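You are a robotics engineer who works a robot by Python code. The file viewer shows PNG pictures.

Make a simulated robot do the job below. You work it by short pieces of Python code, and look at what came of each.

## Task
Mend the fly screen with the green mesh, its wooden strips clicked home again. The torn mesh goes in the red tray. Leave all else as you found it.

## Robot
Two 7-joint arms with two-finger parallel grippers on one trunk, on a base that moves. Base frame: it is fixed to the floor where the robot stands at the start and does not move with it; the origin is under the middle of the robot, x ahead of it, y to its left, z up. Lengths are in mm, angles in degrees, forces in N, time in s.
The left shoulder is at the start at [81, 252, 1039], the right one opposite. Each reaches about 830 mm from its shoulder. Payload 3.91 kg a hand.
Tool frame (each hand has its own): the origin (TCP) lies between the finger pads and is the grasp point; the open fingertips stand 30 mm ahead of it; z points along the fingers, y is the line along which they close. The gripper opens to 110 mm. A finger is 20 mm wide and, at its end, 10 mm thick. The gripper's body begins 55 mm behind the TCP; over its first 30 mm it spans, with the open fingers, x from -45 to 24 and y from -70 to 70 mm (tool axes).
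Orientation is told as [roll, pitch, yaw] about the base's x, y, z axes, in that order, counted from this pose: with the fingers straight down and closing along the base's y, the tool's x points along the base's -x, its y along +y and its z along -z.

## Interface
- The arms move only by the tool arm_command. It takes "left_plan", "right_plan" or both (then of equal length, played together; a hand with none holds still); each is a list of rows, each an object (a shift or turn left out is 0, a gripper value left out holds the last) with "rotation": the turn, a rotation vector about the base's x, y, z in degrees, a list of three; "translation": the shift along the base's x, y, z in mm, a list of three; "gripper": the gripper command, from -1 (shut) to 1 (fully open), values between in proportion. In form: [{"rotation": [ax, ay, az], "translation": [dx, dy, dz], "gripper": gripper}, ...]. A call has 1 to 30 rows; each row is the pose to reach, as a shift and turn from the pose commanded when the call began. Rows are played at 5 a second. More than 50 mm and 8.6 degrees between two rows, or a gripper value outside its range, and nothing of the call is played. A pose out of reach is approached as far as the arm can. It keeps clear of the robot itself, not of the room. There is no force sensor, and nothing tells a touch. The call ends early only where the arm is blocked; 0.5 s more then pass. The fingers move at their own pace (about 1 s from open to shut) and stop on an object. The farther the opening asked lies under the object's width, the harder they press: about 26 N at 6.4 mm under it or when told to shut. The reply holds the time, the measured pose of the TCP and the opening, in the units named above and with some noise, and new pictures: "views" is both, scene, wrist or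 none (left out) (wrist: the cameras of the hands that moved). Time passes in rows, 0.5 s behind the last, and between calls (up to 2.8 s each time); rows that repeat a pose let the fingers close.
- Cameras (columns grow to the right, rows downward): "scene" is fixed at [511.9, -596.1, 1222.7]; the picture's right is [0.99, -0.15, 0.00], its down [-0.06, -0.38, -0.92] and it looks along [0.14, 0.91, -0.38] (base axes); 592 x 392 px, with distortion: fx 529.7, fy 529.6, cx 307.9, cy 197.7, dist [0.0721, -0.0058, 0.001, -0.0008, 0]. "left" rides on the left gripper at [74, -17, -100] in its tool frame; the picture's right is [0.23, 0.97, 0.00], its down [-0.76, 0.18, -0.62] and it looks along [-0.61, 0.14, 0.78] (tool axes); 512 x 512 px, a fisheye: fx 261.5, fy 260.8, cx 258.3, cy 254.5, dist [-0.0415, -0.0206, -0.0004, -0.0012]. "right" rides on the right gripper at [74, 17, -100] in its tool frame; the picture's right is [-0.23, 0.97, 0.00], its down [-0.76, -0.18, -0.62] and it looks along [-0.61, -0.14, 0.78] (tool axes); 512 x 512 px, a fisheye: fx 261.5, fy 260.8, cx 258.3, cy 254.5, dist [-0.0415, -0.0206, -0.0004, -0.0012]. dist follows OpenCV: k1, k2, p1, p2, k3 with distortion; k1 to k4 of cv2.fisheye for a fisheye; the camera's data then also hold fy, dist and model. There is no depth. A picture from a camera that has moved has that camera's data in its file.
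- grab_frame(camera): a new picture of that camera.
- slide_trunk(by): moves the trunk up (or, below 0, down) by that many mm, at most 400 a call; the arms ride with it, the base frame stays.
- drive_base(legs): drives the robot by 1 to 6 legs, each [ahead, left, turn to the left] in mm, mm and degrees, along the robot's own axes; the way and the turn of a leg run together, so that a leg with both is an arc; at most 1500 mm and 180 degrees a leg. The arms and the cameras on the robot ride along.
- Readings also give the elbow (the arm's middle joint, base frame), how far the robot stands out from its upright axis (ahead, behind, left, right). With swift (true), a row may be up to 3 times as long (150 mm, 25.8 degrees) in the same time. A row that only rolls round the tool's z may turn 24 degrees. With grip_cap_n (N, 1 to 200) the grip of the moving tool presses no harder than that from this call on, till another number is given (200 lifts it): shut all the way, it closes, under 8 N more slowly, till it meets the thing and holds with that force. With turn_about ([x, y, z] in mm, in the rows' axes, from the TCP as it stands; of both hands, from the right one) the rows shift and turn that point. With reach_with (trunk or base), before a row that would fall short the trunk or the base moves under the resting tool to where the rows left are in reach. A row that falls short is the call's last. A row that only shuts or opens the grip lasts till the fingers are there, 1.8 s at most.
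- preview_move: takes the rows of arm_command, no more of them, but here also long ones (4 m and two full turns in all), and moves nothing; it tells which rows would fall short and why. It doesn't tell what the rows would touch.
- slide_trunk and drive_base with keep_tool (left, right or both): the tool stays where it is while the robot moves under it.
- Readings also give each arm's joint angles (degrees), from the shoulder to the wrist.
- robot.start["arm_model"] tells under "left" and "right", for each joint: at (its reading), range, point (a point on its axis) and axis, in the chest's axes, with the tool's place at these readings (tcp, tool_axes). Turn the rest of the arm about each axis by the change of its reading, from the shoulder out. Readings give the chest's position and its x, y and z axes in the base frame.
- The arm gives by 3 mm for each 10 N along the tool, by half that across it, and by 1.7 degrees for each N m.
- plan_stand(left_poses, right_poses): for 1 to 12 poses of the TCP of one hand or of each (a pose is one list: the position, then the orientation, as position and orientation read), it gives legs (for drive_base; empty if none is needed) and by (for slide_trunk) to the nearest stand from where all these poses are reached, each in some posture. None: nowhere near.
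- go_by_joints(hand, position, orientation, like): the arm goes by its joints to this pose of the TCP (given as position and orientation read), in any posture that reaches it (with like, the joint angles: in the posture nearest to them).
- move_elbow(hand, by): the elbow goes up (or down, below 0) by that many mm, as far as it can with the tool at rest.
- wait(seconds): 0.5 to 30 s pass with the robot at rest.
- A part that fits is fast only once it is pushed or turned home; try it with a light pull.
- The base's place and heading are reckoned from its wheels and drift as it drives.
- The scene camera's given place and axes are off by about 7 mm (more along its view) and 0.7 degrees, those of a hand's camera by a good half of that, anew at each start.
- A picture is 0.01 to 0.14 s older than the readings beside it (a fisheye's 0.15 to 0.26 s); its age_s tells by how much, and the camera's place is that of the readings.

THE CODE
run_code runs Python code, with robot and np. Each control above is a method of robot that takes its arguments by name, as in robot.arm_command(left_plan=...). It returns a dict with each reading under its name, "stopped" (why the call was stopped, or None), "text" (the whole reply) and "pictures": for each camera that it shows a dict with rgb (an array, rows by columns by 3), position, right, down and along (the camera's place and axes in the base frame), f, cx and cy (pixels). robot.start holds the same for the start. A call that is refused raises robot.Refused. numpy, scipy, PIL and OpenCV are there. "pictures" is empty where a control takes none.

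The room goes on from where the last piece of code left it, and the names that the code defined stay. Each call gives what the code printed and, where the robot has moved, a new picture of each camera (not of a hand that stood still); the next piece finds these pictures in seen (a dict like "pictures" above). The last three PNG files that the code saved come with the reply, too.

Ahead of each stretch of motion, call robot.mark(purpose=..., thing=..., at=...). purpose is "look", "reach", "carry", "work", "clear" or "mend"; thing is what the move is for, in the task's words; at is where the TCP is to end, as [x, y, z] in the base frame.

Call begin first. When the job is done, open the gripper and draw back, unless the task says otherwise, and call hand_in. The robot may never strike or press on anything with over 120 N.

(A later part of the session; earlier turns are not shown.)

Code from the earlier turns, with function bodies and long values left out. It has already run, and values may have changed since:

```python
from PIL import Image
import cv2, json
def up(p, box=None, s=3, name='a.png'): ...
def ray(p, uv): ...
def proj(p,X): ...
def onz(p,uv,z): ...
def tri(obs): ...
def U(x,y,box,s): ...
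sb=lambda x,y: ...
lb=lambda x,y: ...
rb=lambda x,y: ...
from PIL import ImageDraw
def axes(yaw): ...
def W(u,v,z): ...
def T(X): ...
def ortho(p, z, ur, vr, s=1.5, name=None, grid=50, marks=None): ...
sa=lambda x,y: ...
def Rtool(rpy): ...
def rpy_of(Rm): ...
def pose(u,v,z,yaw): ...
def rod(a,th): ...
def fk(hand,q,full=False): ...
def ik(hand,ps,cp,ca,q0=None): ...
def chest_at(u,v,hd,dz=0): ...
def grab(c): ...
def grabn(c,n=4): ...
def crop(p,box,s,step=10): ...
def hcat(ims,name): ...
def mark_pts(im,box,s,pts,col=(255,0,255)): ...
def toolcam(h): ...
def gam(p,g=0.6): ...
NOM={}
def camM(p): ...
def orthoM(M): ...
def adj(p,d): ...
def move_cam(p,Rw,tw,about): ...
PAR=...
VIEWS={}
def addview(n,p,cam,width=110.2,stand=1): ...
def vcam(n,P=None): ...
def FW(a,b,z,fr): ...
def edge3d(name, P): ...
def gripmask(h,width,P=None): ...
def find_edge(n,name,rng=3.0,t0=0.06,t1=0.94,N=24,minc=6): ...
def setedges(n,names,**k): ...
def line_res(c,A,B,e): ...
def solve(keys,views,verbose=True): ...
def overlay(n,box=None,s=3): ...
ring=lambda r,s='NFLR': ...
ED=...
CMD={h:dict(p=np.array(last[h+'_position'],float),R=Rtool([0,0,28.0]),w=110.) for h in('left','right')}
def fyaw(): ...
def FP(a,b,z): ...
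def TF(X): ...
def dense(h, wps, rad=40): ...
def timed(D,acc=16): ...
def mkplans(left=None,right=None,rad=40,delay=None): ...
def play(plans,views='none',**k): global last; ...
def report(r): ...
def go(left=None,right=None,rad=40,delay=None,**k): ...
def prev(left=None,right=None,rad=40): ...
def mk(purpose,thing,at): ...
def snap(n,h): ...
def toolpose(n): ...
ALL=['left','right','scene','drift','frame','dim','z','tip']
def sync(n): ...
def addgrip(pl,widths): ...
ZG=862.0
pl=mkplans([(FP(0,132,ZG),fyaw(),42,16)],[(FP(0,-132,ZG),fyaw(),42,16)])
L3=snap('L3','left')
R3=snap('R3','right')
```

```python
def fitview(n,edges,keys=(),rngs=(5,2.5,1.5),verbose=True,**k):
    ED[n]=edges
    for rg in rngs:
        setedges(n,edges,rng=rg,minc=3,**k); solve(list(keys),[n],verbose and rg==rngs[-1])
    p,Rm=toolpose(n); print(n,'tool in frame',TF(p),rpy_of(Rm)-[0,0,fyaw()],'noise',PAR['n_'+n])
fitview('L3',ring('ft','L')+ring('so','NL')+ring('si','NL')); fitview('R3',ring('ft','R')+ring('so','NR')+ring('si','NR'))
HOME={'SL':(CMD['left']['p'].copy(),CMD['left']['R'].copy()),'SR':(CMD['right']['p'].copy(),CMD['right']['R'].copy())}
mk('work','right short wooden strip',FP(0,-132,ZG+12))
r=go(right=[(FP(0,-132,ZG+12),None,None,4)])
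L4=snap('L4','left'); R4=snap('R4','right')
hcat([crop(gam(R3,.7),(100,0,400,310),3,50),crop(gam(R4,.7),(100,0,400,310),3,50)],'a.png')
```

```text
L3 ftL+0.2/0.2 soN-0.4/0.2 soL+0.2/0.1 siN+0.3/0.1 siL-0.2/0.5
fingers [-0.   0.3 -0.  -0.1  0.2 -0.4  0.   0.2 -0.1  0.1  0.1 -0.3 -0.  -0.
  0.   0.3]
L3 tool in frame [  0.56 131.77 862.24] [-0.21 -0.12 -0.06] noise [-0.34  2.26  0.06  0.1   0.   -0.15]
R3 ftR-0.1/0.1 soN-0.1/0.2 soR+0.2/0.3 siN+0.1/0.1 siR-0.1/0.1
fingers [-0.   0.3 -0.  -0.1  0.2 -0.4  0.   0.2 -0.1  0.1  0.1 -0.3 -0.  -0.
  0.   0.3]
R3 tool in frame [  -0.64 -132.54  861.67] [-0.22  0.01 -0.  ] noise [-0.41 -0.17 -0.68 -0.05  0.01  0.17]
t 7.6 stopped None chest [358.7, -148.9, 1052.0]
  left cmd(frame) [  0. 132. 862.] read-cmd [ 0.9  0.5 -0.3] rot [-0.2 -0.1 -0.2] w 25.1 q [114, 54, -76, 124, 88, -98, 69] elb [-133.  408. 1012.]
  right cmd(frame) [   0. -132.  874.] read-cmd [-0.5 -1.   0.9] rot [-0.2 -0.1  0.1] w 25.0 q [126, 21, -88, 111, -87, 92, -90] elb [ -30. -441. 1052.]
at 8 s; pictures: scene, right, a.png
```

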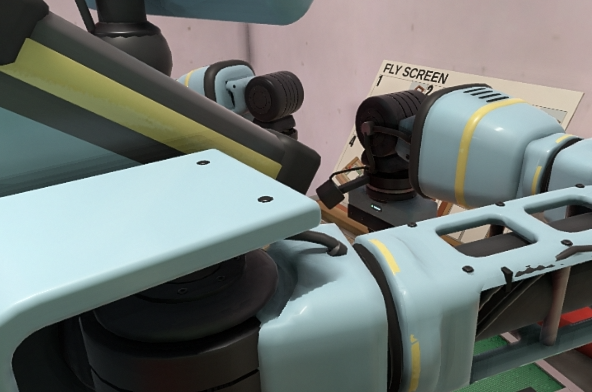

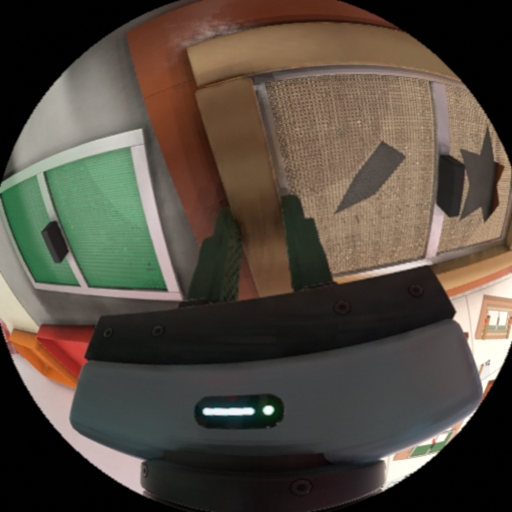

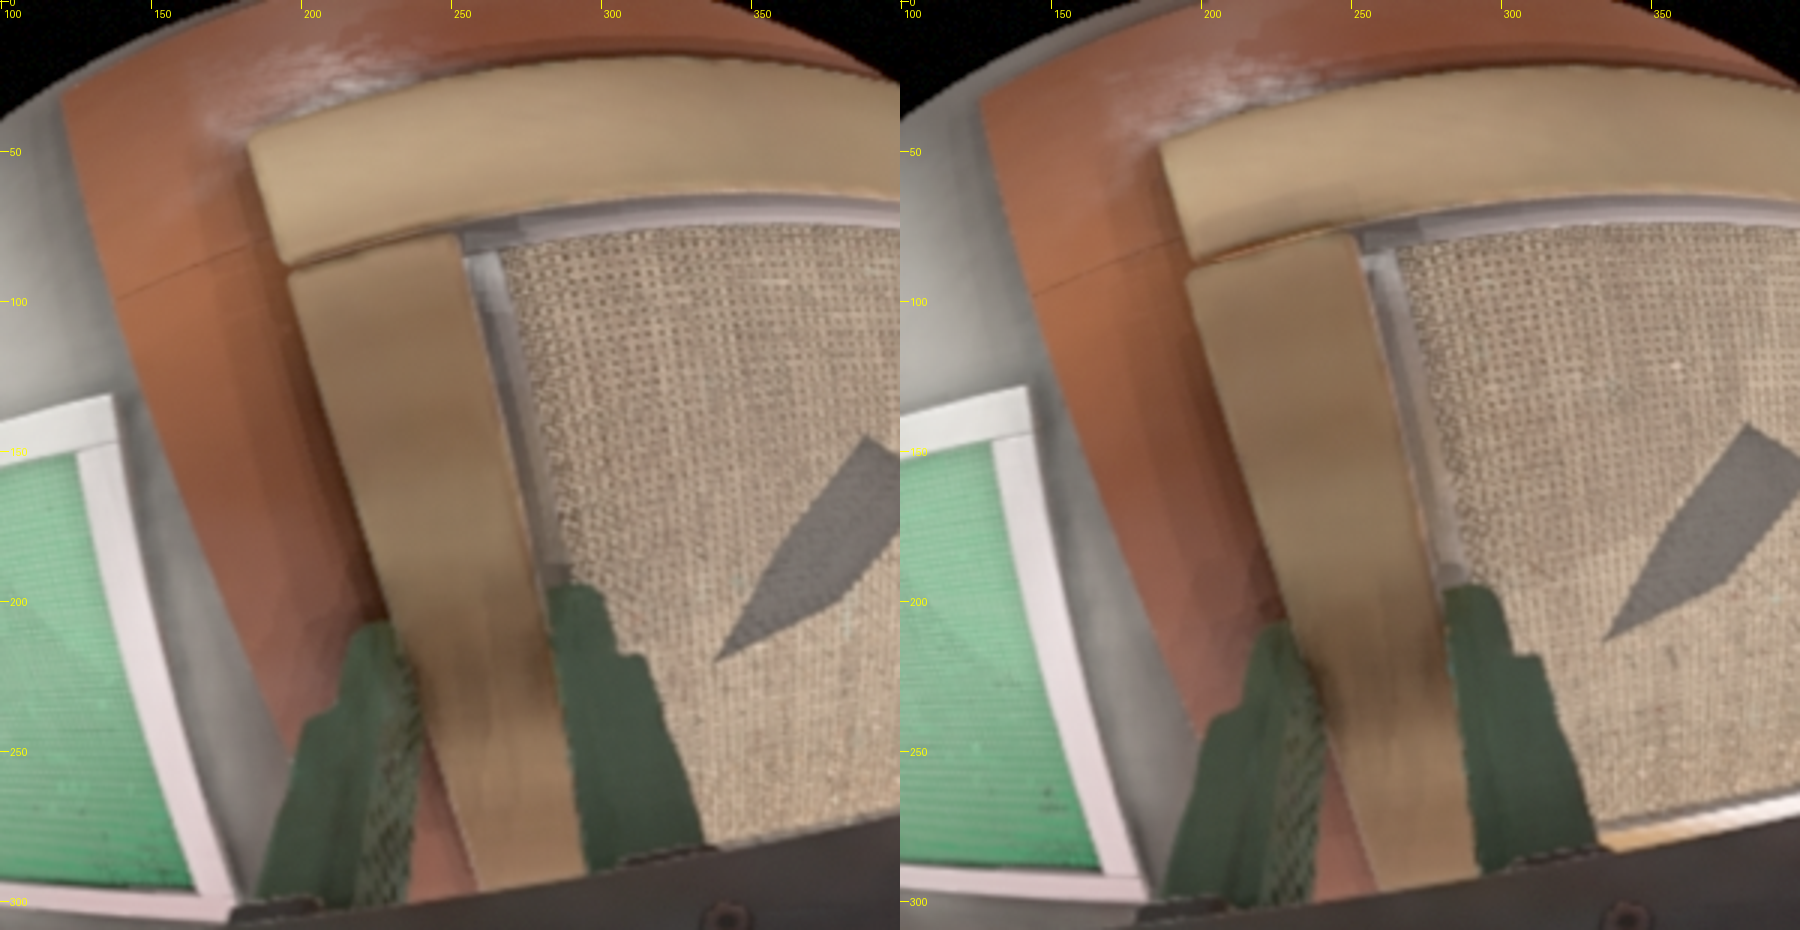

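```python
fitview('R4',ring('ft','R')+ring('so','N')+ring('si','N'))
fitview('L4',ring('ft','L')+ring('so','NL')+ring('si','NL'))
hcat([crop(gam(L3,.6),(0,80,130,290),6,50),crop(gam(L4,.6),(0,80,130,290),6,50)],'a.png')
```

```text
R4 ftR+0.0/0.1 soN-0.7/0.3 siN+0.3/0.1
fingers [-0.   0.3 -0.  -0.1  0.2 -0.4  0.   0.2 -0.1  0.1  0.1 -0.3 -0.  -0.
  0.   0.3]
R4 tool in frame [  -0.26 -131.49  872.66] [-0.06 -0.01 -0.02] noise [-0.56  0.6  -1.68  0.01  0.    0.11]
L4 ftL+0.1/0.1 soN-0.4/0.2 soL+0.1/0.2 siN+0.3/0.1 siL-0.1/0.3
fingers [-0.   0.3 -0.  -0.1  0.2 -0.4  0.   0.2 -0.1  0.1  0.1 -0.3 -0.  -0.
  0.   0.3]
L4 tool in frame [  0.55 131.81 862.14] [-0.22 -0.12 -0.03] noise [-0.36  2.27 -0.05  0.09 -0.   -0.13]
at 8 s; pictures: a.png
```

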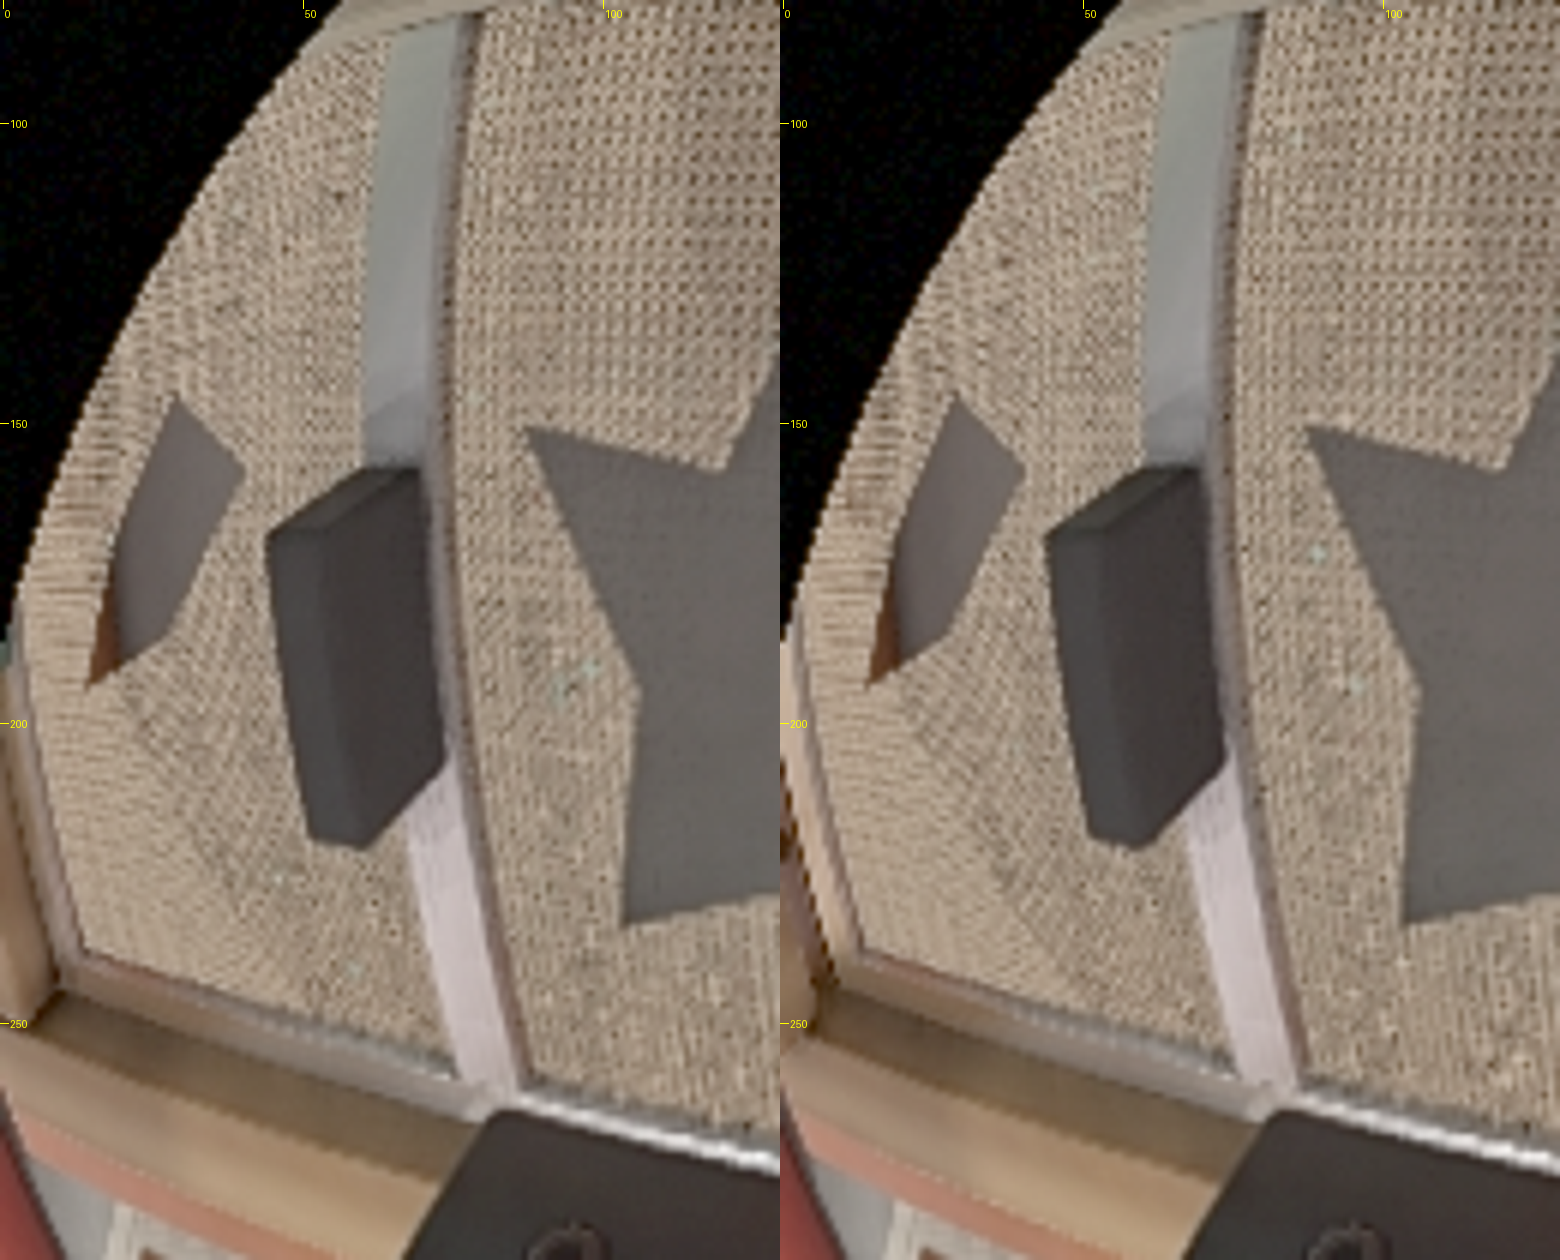

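```python
mk('work','left short wooden strip',FP(0,132,ZG+14))
r=go(left=[(FP(0,132,ZG+14),None,None,4)],right=[(FP(0,-132,ZG+40),None,None,10)])
L5=snap('L5','left'); R5=snap('R5','right')
fitview('L5',ring('ft','L')+ring('so','N')+ring('si','NF')); fitview('R5',ring('ft','R')+ring('so','NF')+ring('si','NF'))
hcat([crop(gam(L5,.6),(0,120,110,300),7,50),crop(gam(R5,.7),(420,100,512,280),7,50)],'a.png')
```

```text
t 9.0 stopped None chest [359.3, -148.0, 1048.5]
  left cmd(frame) [  0. 132. 876.] read-cmd [ 1.2  1.4 -0.5] rot [-0.1  0.  -0.2] w 25.1 q [116, 54, -76, 124, 91, -99, 70] elb [-132.  407. 1019.]
  right cmd(frame) [   0. -132.  902.] read-cmd [ 0.4 -0.1  0.3] rot [-0.2 -0.1  0.1] w 25.0 q [129, 21, -86, 110, -83, 94, -90] elb [ -30. -440. 1070.]
L5 ftL-0.0/0.1 soN-0.3/0.2 siN+0.2/0.1 siF-0.0/0.2
fingers [-0.   0.3 -0.  -0.1  0.2 -0.4  0.   0.2 -0.1  0.1  0.1 -0.3 -0.  -0.
  0.   0.3]
L5 tool in frame [  0.96 133.1  874.73] [-0.12 -0.07  0.01] noise [ 1.01  0.47 -0.32 -0.01 -0.12 -0.05]
R5 ftR+0.0/0.1 soN-0.2/0.3 soF-0.1/0.0 siN+0.2/0.1 siF-0.0/0.1
fingers [-0.   0.3 -0.  -0.1  0.2 -0.4  0.   0.2 -0.1  0.1  0.1 -0.3 -0.  -0.
  0.   0.3]
R5 tool in frame [  -0.13 -131.96  903.78] [-0.1  -0.14 -0.04] noise [-1.2   0.76 -0.03  0.13  0.03  0.02]
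at 9 s; pictures: scene, right, left, a.png
```

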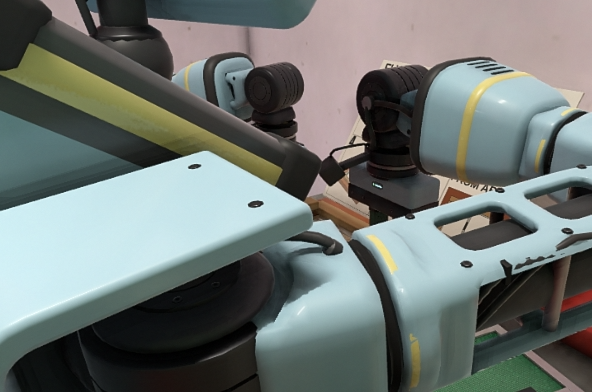

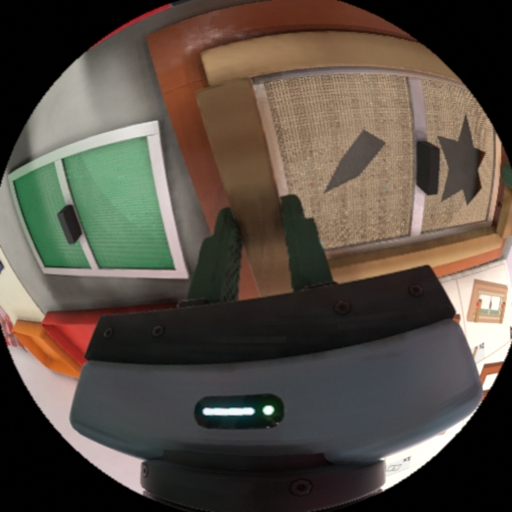

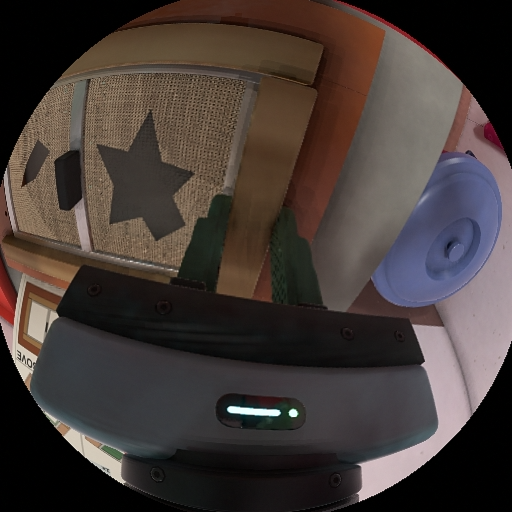

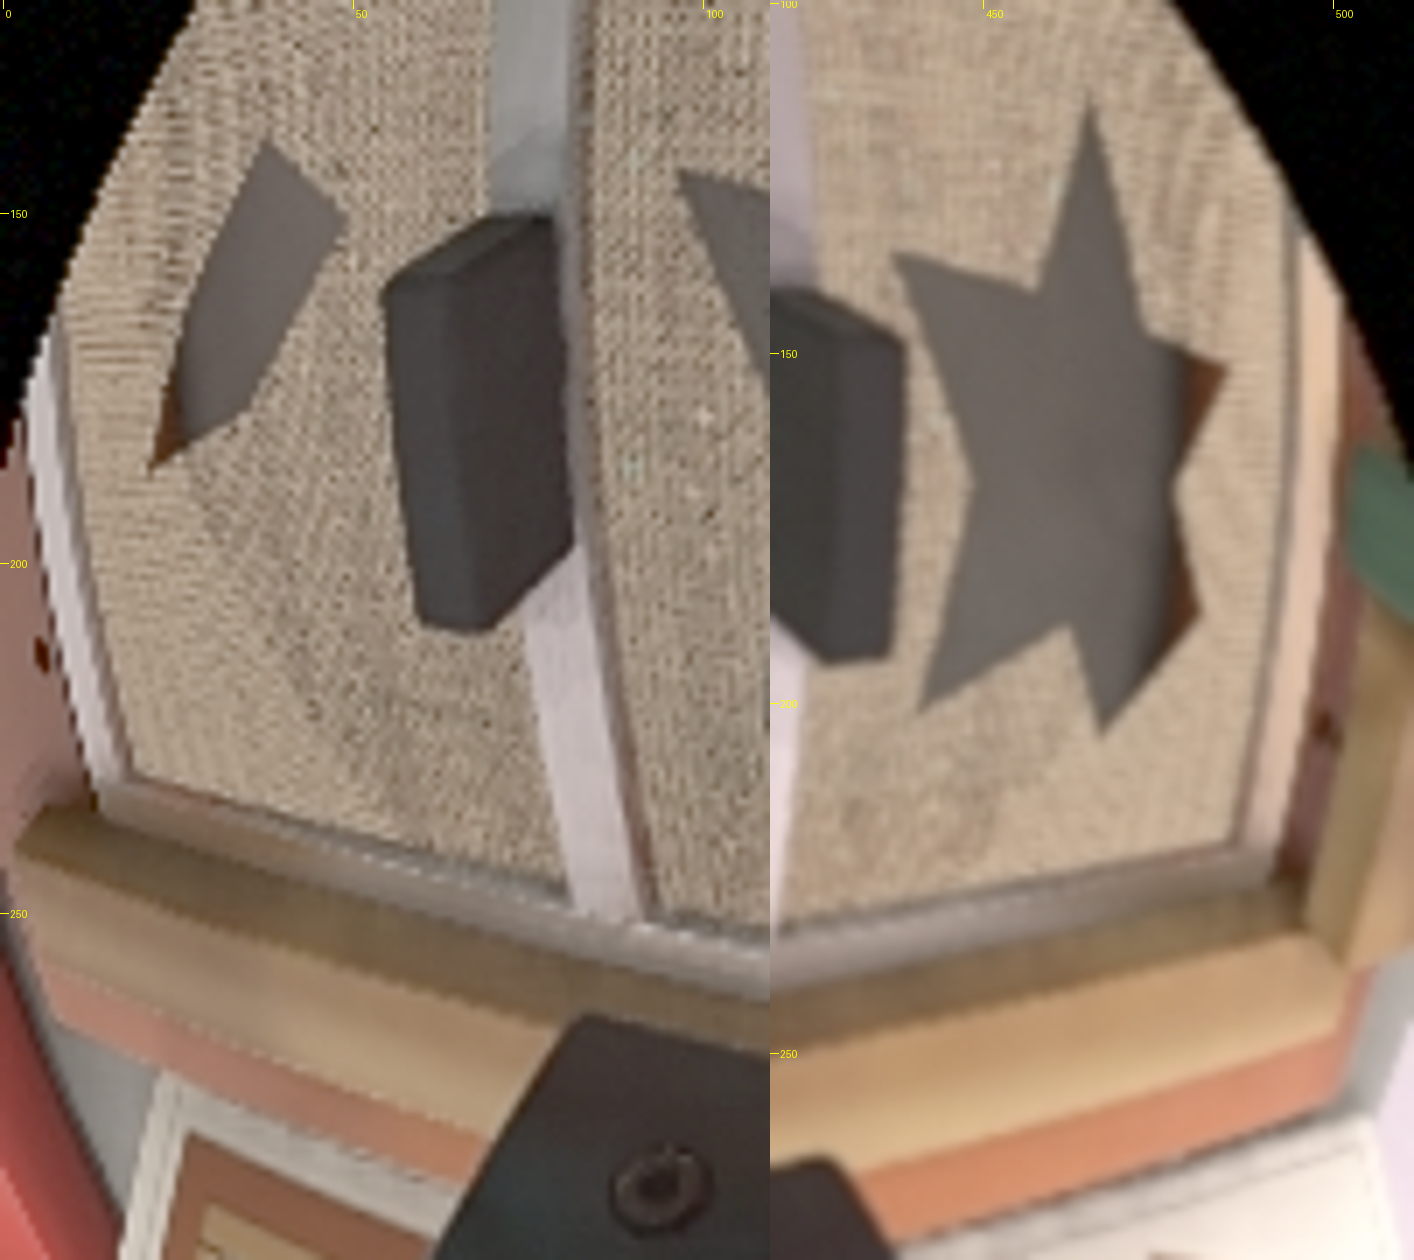

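```python
mk('carry','short wooden strips',FP(0,-164,ZG))
r=go(left=[(FP(0,134,ZG+22),None,None,12),(FP(0,164,ZG+18),None,None,14)],right=[(FP(0,-164,ZG+18),None,None,14)],rad=10)
L6=snap('L6','left'); R6=snap('R6','right')
hcat([crop(gam(L6,.6),(140,40,340,310),4,50),crop(gam(R6,.7),(170,40,370,310),4,50)],'a.png')
```

```text
t 10.3 stopped None chest [359.4, -148.0, 1048.5]
  left cmd(frame) [  0. 164. 880.] read-cmd [ 2.6 -0.1 -0.7] rot [-0.2 -0.1 -0.2] w 25.1 q [116, 59, -75, 124, 92, -99, 64] elb [-156.  425. 1020.]
  right cmd(frame) [   0. -164.  880.] read-cmd [ 2.3 -0.2 -0.8] rot [-0.2 -0.1  0.1] w 25.0 q [127, 26, -88, 114, -86, 92, -92] elb [ -37. -468. 1058.]
at 10 s; pictures: scene, right, left, a.png
```

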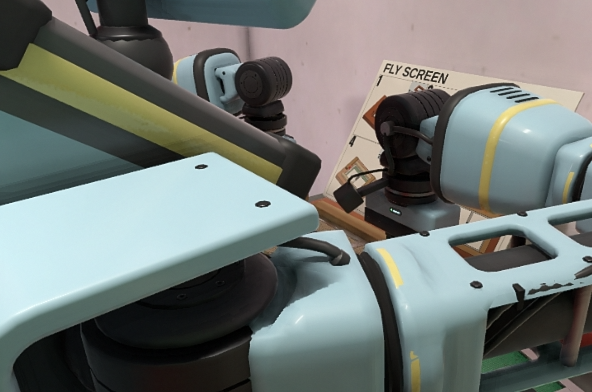

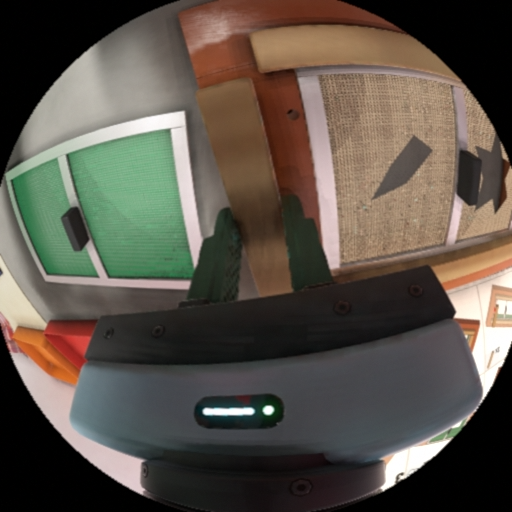

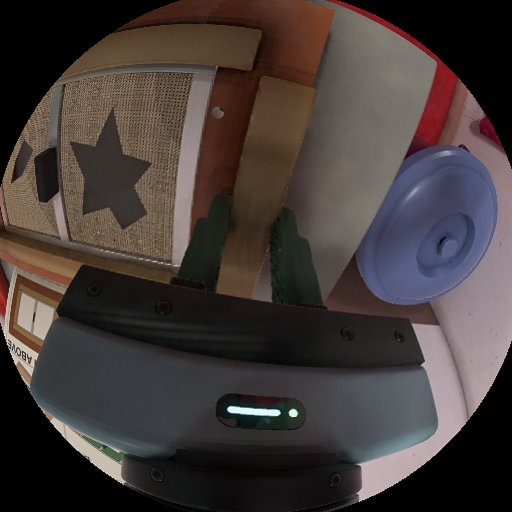

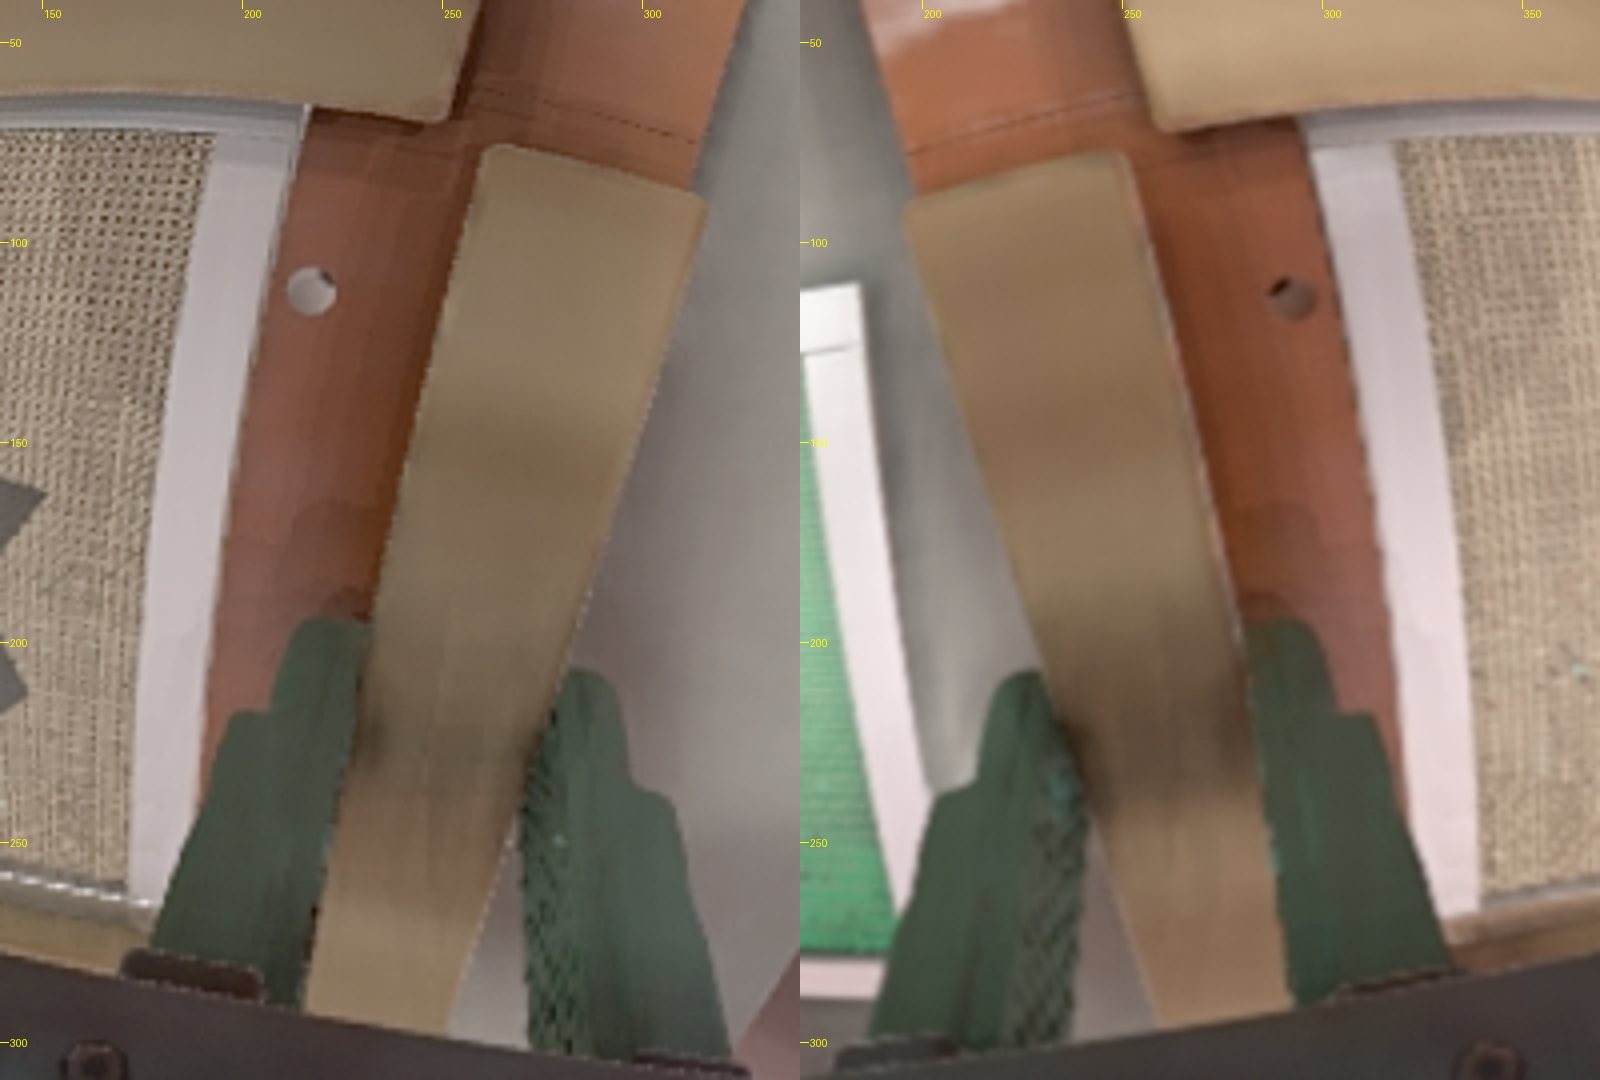

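```python
fitview('L6',ring('ft','L')+ring('so','N')+ring('si','NF'),t0=.2); fitview('R6',ring('ft','R')+ring('so','NF')+ring('si','NF'))
print(TF(onz(vcam('L6'),(217,112),830)),TF(onz(vcam('R6'),(292.5,114),830)),TF(onz(vcam('L5'),(5.5,213),830)),TF(onz(vcam('R5'),(499,204),830)))
print(TF(vcam('L6')['position']),TF(vcam('R6')['position']))
L6b=grabn('left',10); R6b=grabn('right',10)
hcat([crop(gam(L6b,.6),(200,95,235,130),20,10),crop(gam(R6b,.6),(275,97,310,132),20,10)],'a.png')
def fortho(n_or_cam,z,ar,br,s=3,grid=20,g=.7,polys=()):
    c=vcam(n_or_cam) if isinstance(n_or_cam,str) else n_or_cam
    H=int((ar[1]-ar[0])*s); Wd=int((br[1]-br[0])*s)
    A,B=np.meshgrid(ar[1]-(np.arange(H)+.5)/s,br[1]-(np.arange(Wd)+.5)/s,indexing='ij')
    o=FP(0,0,z); X=o+A[...,None]*(FP(1,0,z)-o)+B[...,None]*(FP(0,1,z)-o)
    px=proj(c,X.reshape(-1,3)).reshape(H,Wd,2).astype(np.float32)
    im=Image.fromarray(cv2.remap(gam(c,g)['rgb'],px[...,0],px[...,1],cv2.INTER_CUBIC)); d=ImageDraw.Draw(im,'RGBA')
    for a in range(int(np.ceil(ar[0]/grid)*grid),int(ar[1])+1,grid):
        y=(ar[1]-a)*s; d.line([(0,y),(Wd,y)],fill=(0,255,255,45)); d.text((2,y),str(a),fill=(255,255,0,255))
    for b in range(int(np.ceil(br[0]/grid)*grid),int(br[1])+1,grid):
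        x=(br[1]-b)*s; d.line([(x,0),(x,H)],fill=(0,255,255,45)); d.text((x+2,2),str(b),fill=(255,255,0,255))
    for poly in polys:
        pts=[((br[1]-q[1])*s,(ar[1]-q[0])*s) for q in poly]; d.line(pts+[pts[0]],fill=(255,0,255,200))
    return im
hcat([fortho('L6',829.7,(-110,110),(80,190),5),fortho('R6',829.7,(-110,110),(-190,-80),5)],'b.png')
hcat([crop(gam(R6b,.7),(440,120,512,270),8,20),crop(gam(L6b,.6),(0,120,72,270),8,20)],'c.png')
```

```text
L6 soN-0.3/0.2 siN+0.3/0.1 siF-0.0/0.1
fingers [-0.   0.3 -0.  -0.1  0.2 -0.4  0.   0.2 -0.1  0.1  0.1 -0.3 -0.  -0.
  0.   0.3]
L6 tool in frame [  1.71 164.24 880.17] [-0.15 -0.07 -0.09] noise [ 0.65  0.35 -0.78  0.03 -0.05 -0.07]
R6 ftR+0.2/0.2 soN-0.1/0.1 soF-0.1/0.0 siN+0.5/0.2 siF-0.0/0.1
fingers [-0.   0.3 -0.  -0.1  0.2 -0.4  0.   0.2 -0.1  0.1  0.1 -0.3 -0.  -0.
  0.   0.3]
R6 tool in frame [   0.13 -162.75  880.91] [-0.06 -0.1  -0.1 ] noise [-2.12  1.08 -0.13  0.17  0.    0.09]
[[-50.53 132.2  830.  ]] [[ -50.78 -132.67  830.  ]] [[  48.99 -130.45  830.  ]] [[ 50.58 133.5  830.  ]]
[-73.3  152.44 981.78] [ -73.23 -146.81  981.6 ]
at 10 s; pictures: a.png, b.png, c.png
```

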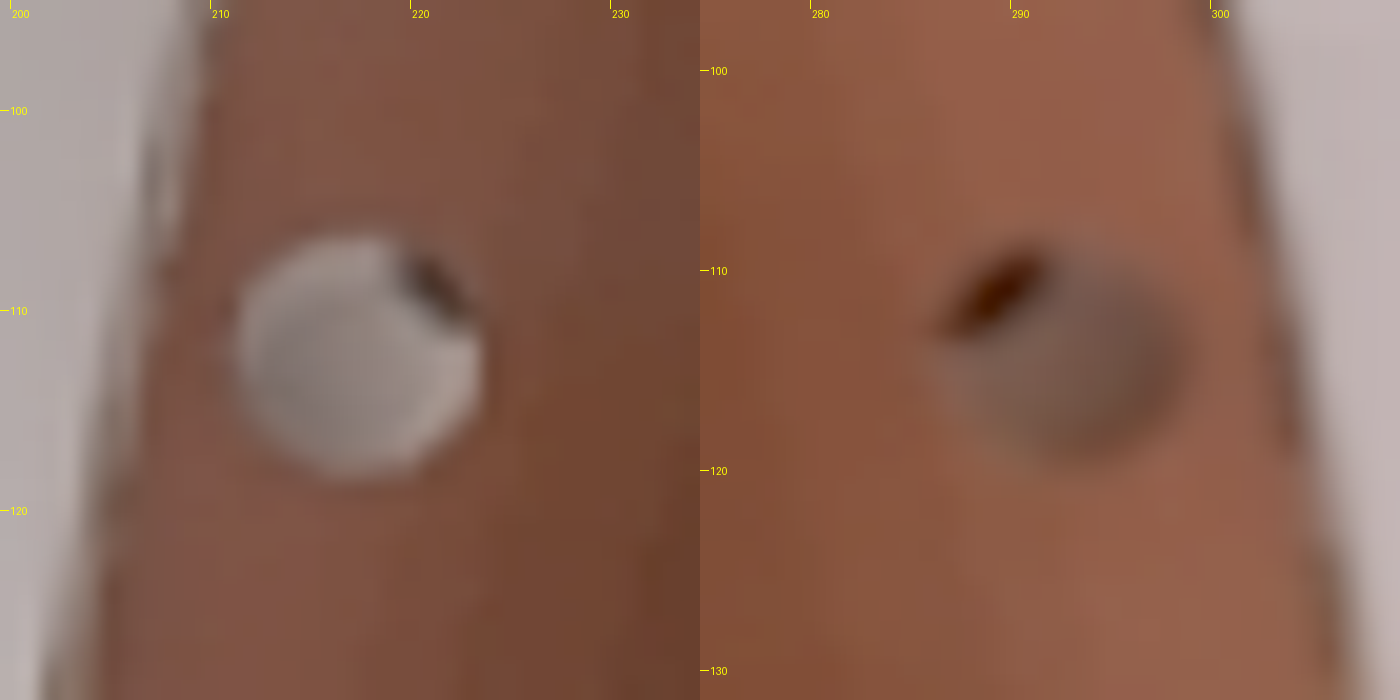

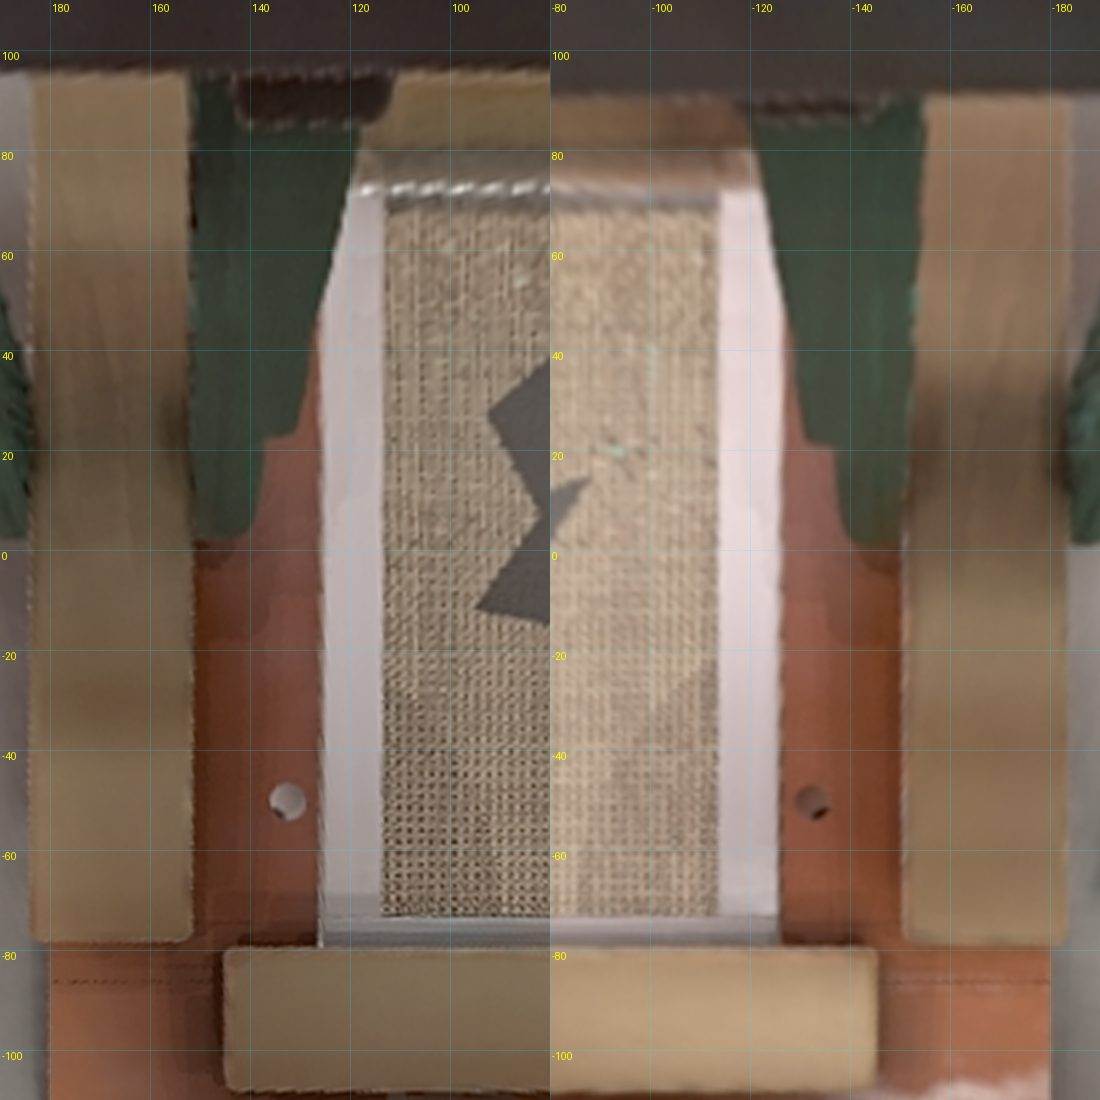

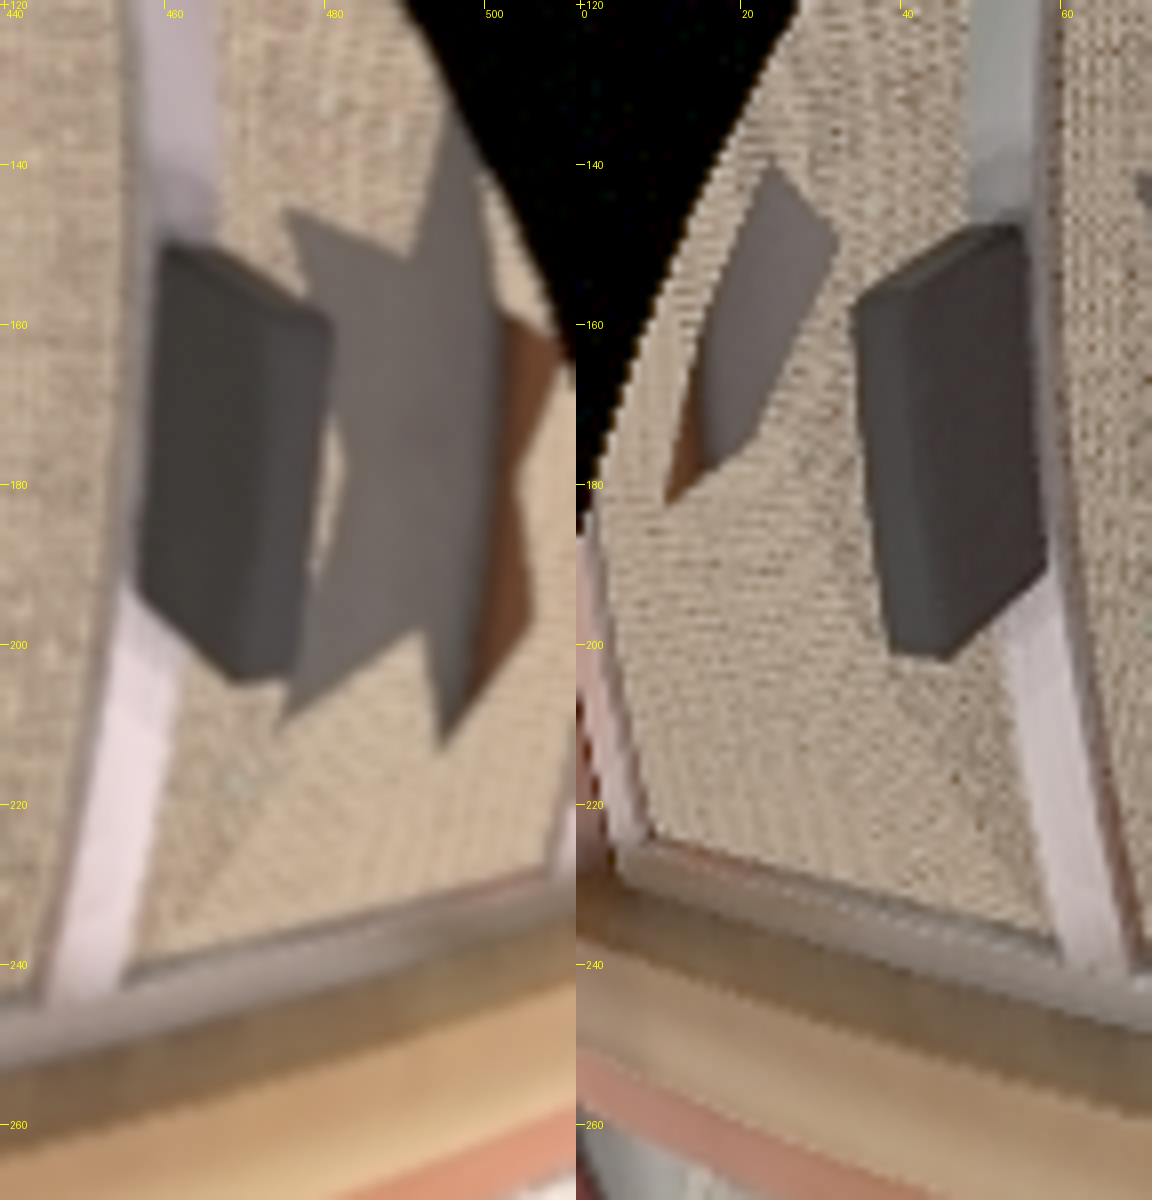

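```python
r=go(left=[(FP(0,163,ZG),None,None,8)],right=[(FP(0,-163,ZG),None,None,8)])
L7=snap('L7','left'); R7=snap('R7','right')
fitview('L7',ring('so','N')+ring('si','NF'),t0=.2); fitview('R7',ring('so','NF')+ring('si','NF'))
hcat([fortho('L7',844.1,(-110,110),(80,190),5),fortho('R7',844.1,(-110,110),(-190,-80),5)],'b.png')
```

```text
t 11.4 stopped None chest [357.6, -148.9, 1049.3]
  left cmd(frame) [ -0. 163. 862.] read-cmd [2.  2.  8.8] rot [ 0.2 -0.4 -0.1] w 25.0 q [114, 59, -75, 124, 90, -98, 65] elb [-156.  424. 1016.]
  right cmd(frame) [   0. -163.  862.] read-cmd [-0.1  0.4  9.3] rot [ 0.2 -0.4 -0.1] w 25.0 q [126, 26, -88, 115, -88, 92, -92] elb [ -39. -469. 1052.]
L7 soN-0.2/0.3 siN+0.2/0.1 siF-0.1/0.1
fingers [-0.   0.3 -0.  -0.1  0.2 -0.4  0.   0.2 -0.1  0.1  0.1 -0.3 -0.  -0.
  0.   0.3]
L7 tool in frame [  1.65 162.92 870.46] [ 0.1  -0.63  0.07] noise [ 0.87  0.46 -0.68  0.03 -0.04 -0.04]
R7 soN-0.1/0.1 soF-0.0/0.0 siN+0.2/0.1 siF-0.0/0.1
fingers [-0.   0.3 -0.  -0.1  0.2 -0.4  0.   0.2 -0.1  0.1  0.1 -0.3 -0.  -0.
  0.   0.3]
R7 tool in frame [   0.49 -163.71  872.36] [-0.   -0.59 -0.11] noise [-1.35 -0.72 -0.42  0.04 -0.01  0.11]
at 11 s; pictures: scene, right, left, b.png
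```

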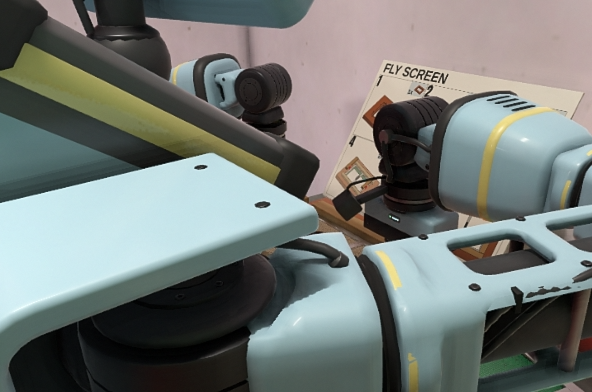

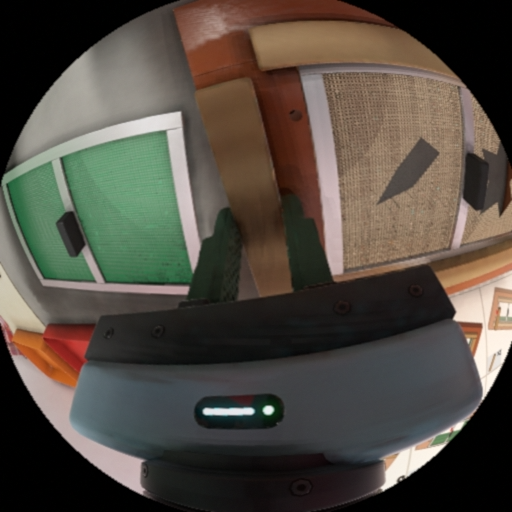

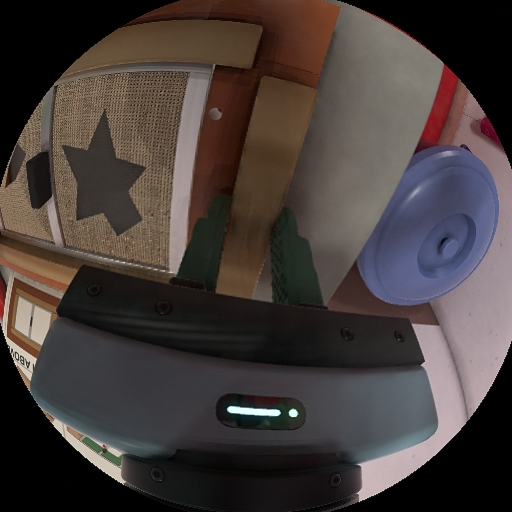

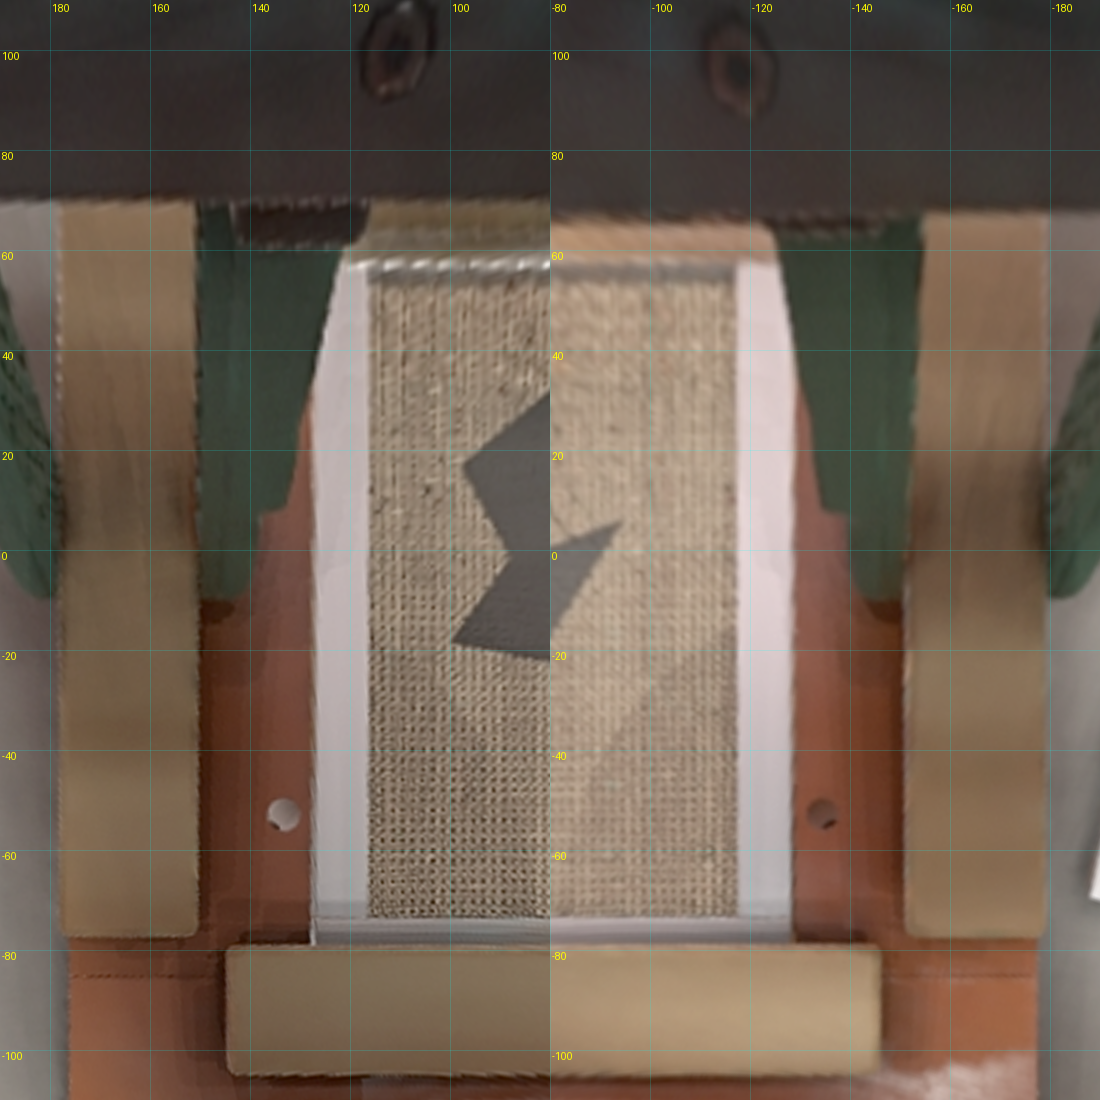

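```python
ZP=871.3
pl=mkplans([(FP(0,163,ZP),None,None,8)],[(FP(0,-163,ZP),None,None,8)])
r=play(addgrip(pl,{'left':32,'right':32}))
L8=snap('L8','left'); R8=snap('R8','right')
fitview('L8',ring('so','N')+ring('si','NF'),t0=.2); fitview('R8',ring('so','NF')+ring('si','NF'))
hcat([fortho('L8',853.5,(-110,110),(110,200),6),fortho('R8',853.5,(-110,110),(-200,-110),6)],'b.png')
```

```text
t 12.2 stopped None chest [359.1, -146.3, 1048.8]
  left cmd(frame) [ -0.  163.  871.3] read-cmd [ 2.4  2.3 -0.9] rot [-0.3 -0.4 -0.2] w 32.1 q [115, 59, -75, 124, 90, -98, 64] elb [-157.  426. 1016.]
  right cmd(frame) [   0.  -163.   871.3] read-cmd [0.1 0.7 0.1] rot [-0.3  0.1  0.1] w 32.3 q [126, 26, -88, 114, -87, 92, -92] elb [ -39. -472. 1053.]
L8 soN-0.1/0.3 siN+0.1/0.1 siF+0.0/0.1
fingers [-0.   0.3 -0.  -0.1  0.2 -0.4  0.   0.2 -0.1  0.1  0.1 -0.3 -0.  -0.
  0.   0.3]
L8 tool in frame [  2.07 164.37 870.63] [-0.49 -0.34  0.05] noise [ 0.91  0.48 -0.57  0.03 -0.04 -0.03]
R8 soN-0.3/0.1 soF-0.1/0.0 siN+0.3/0.1 siF-0.0/0.1
fingers [-0.   0.3 -0.  -0.1  0.2 -0.4  0.   0.2 -0.1  0.1  0.1 -0.3 -0.  -0.
  0.   0.3]
R8 tool in frame [   1.31 -164.43  872.81] [-0.12  0.08 -0.05] noise [-0.55 -0.29  0.19  0.17 -0.05  0.05]
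at 12 s; pictures: scene, right, left, b.png
```

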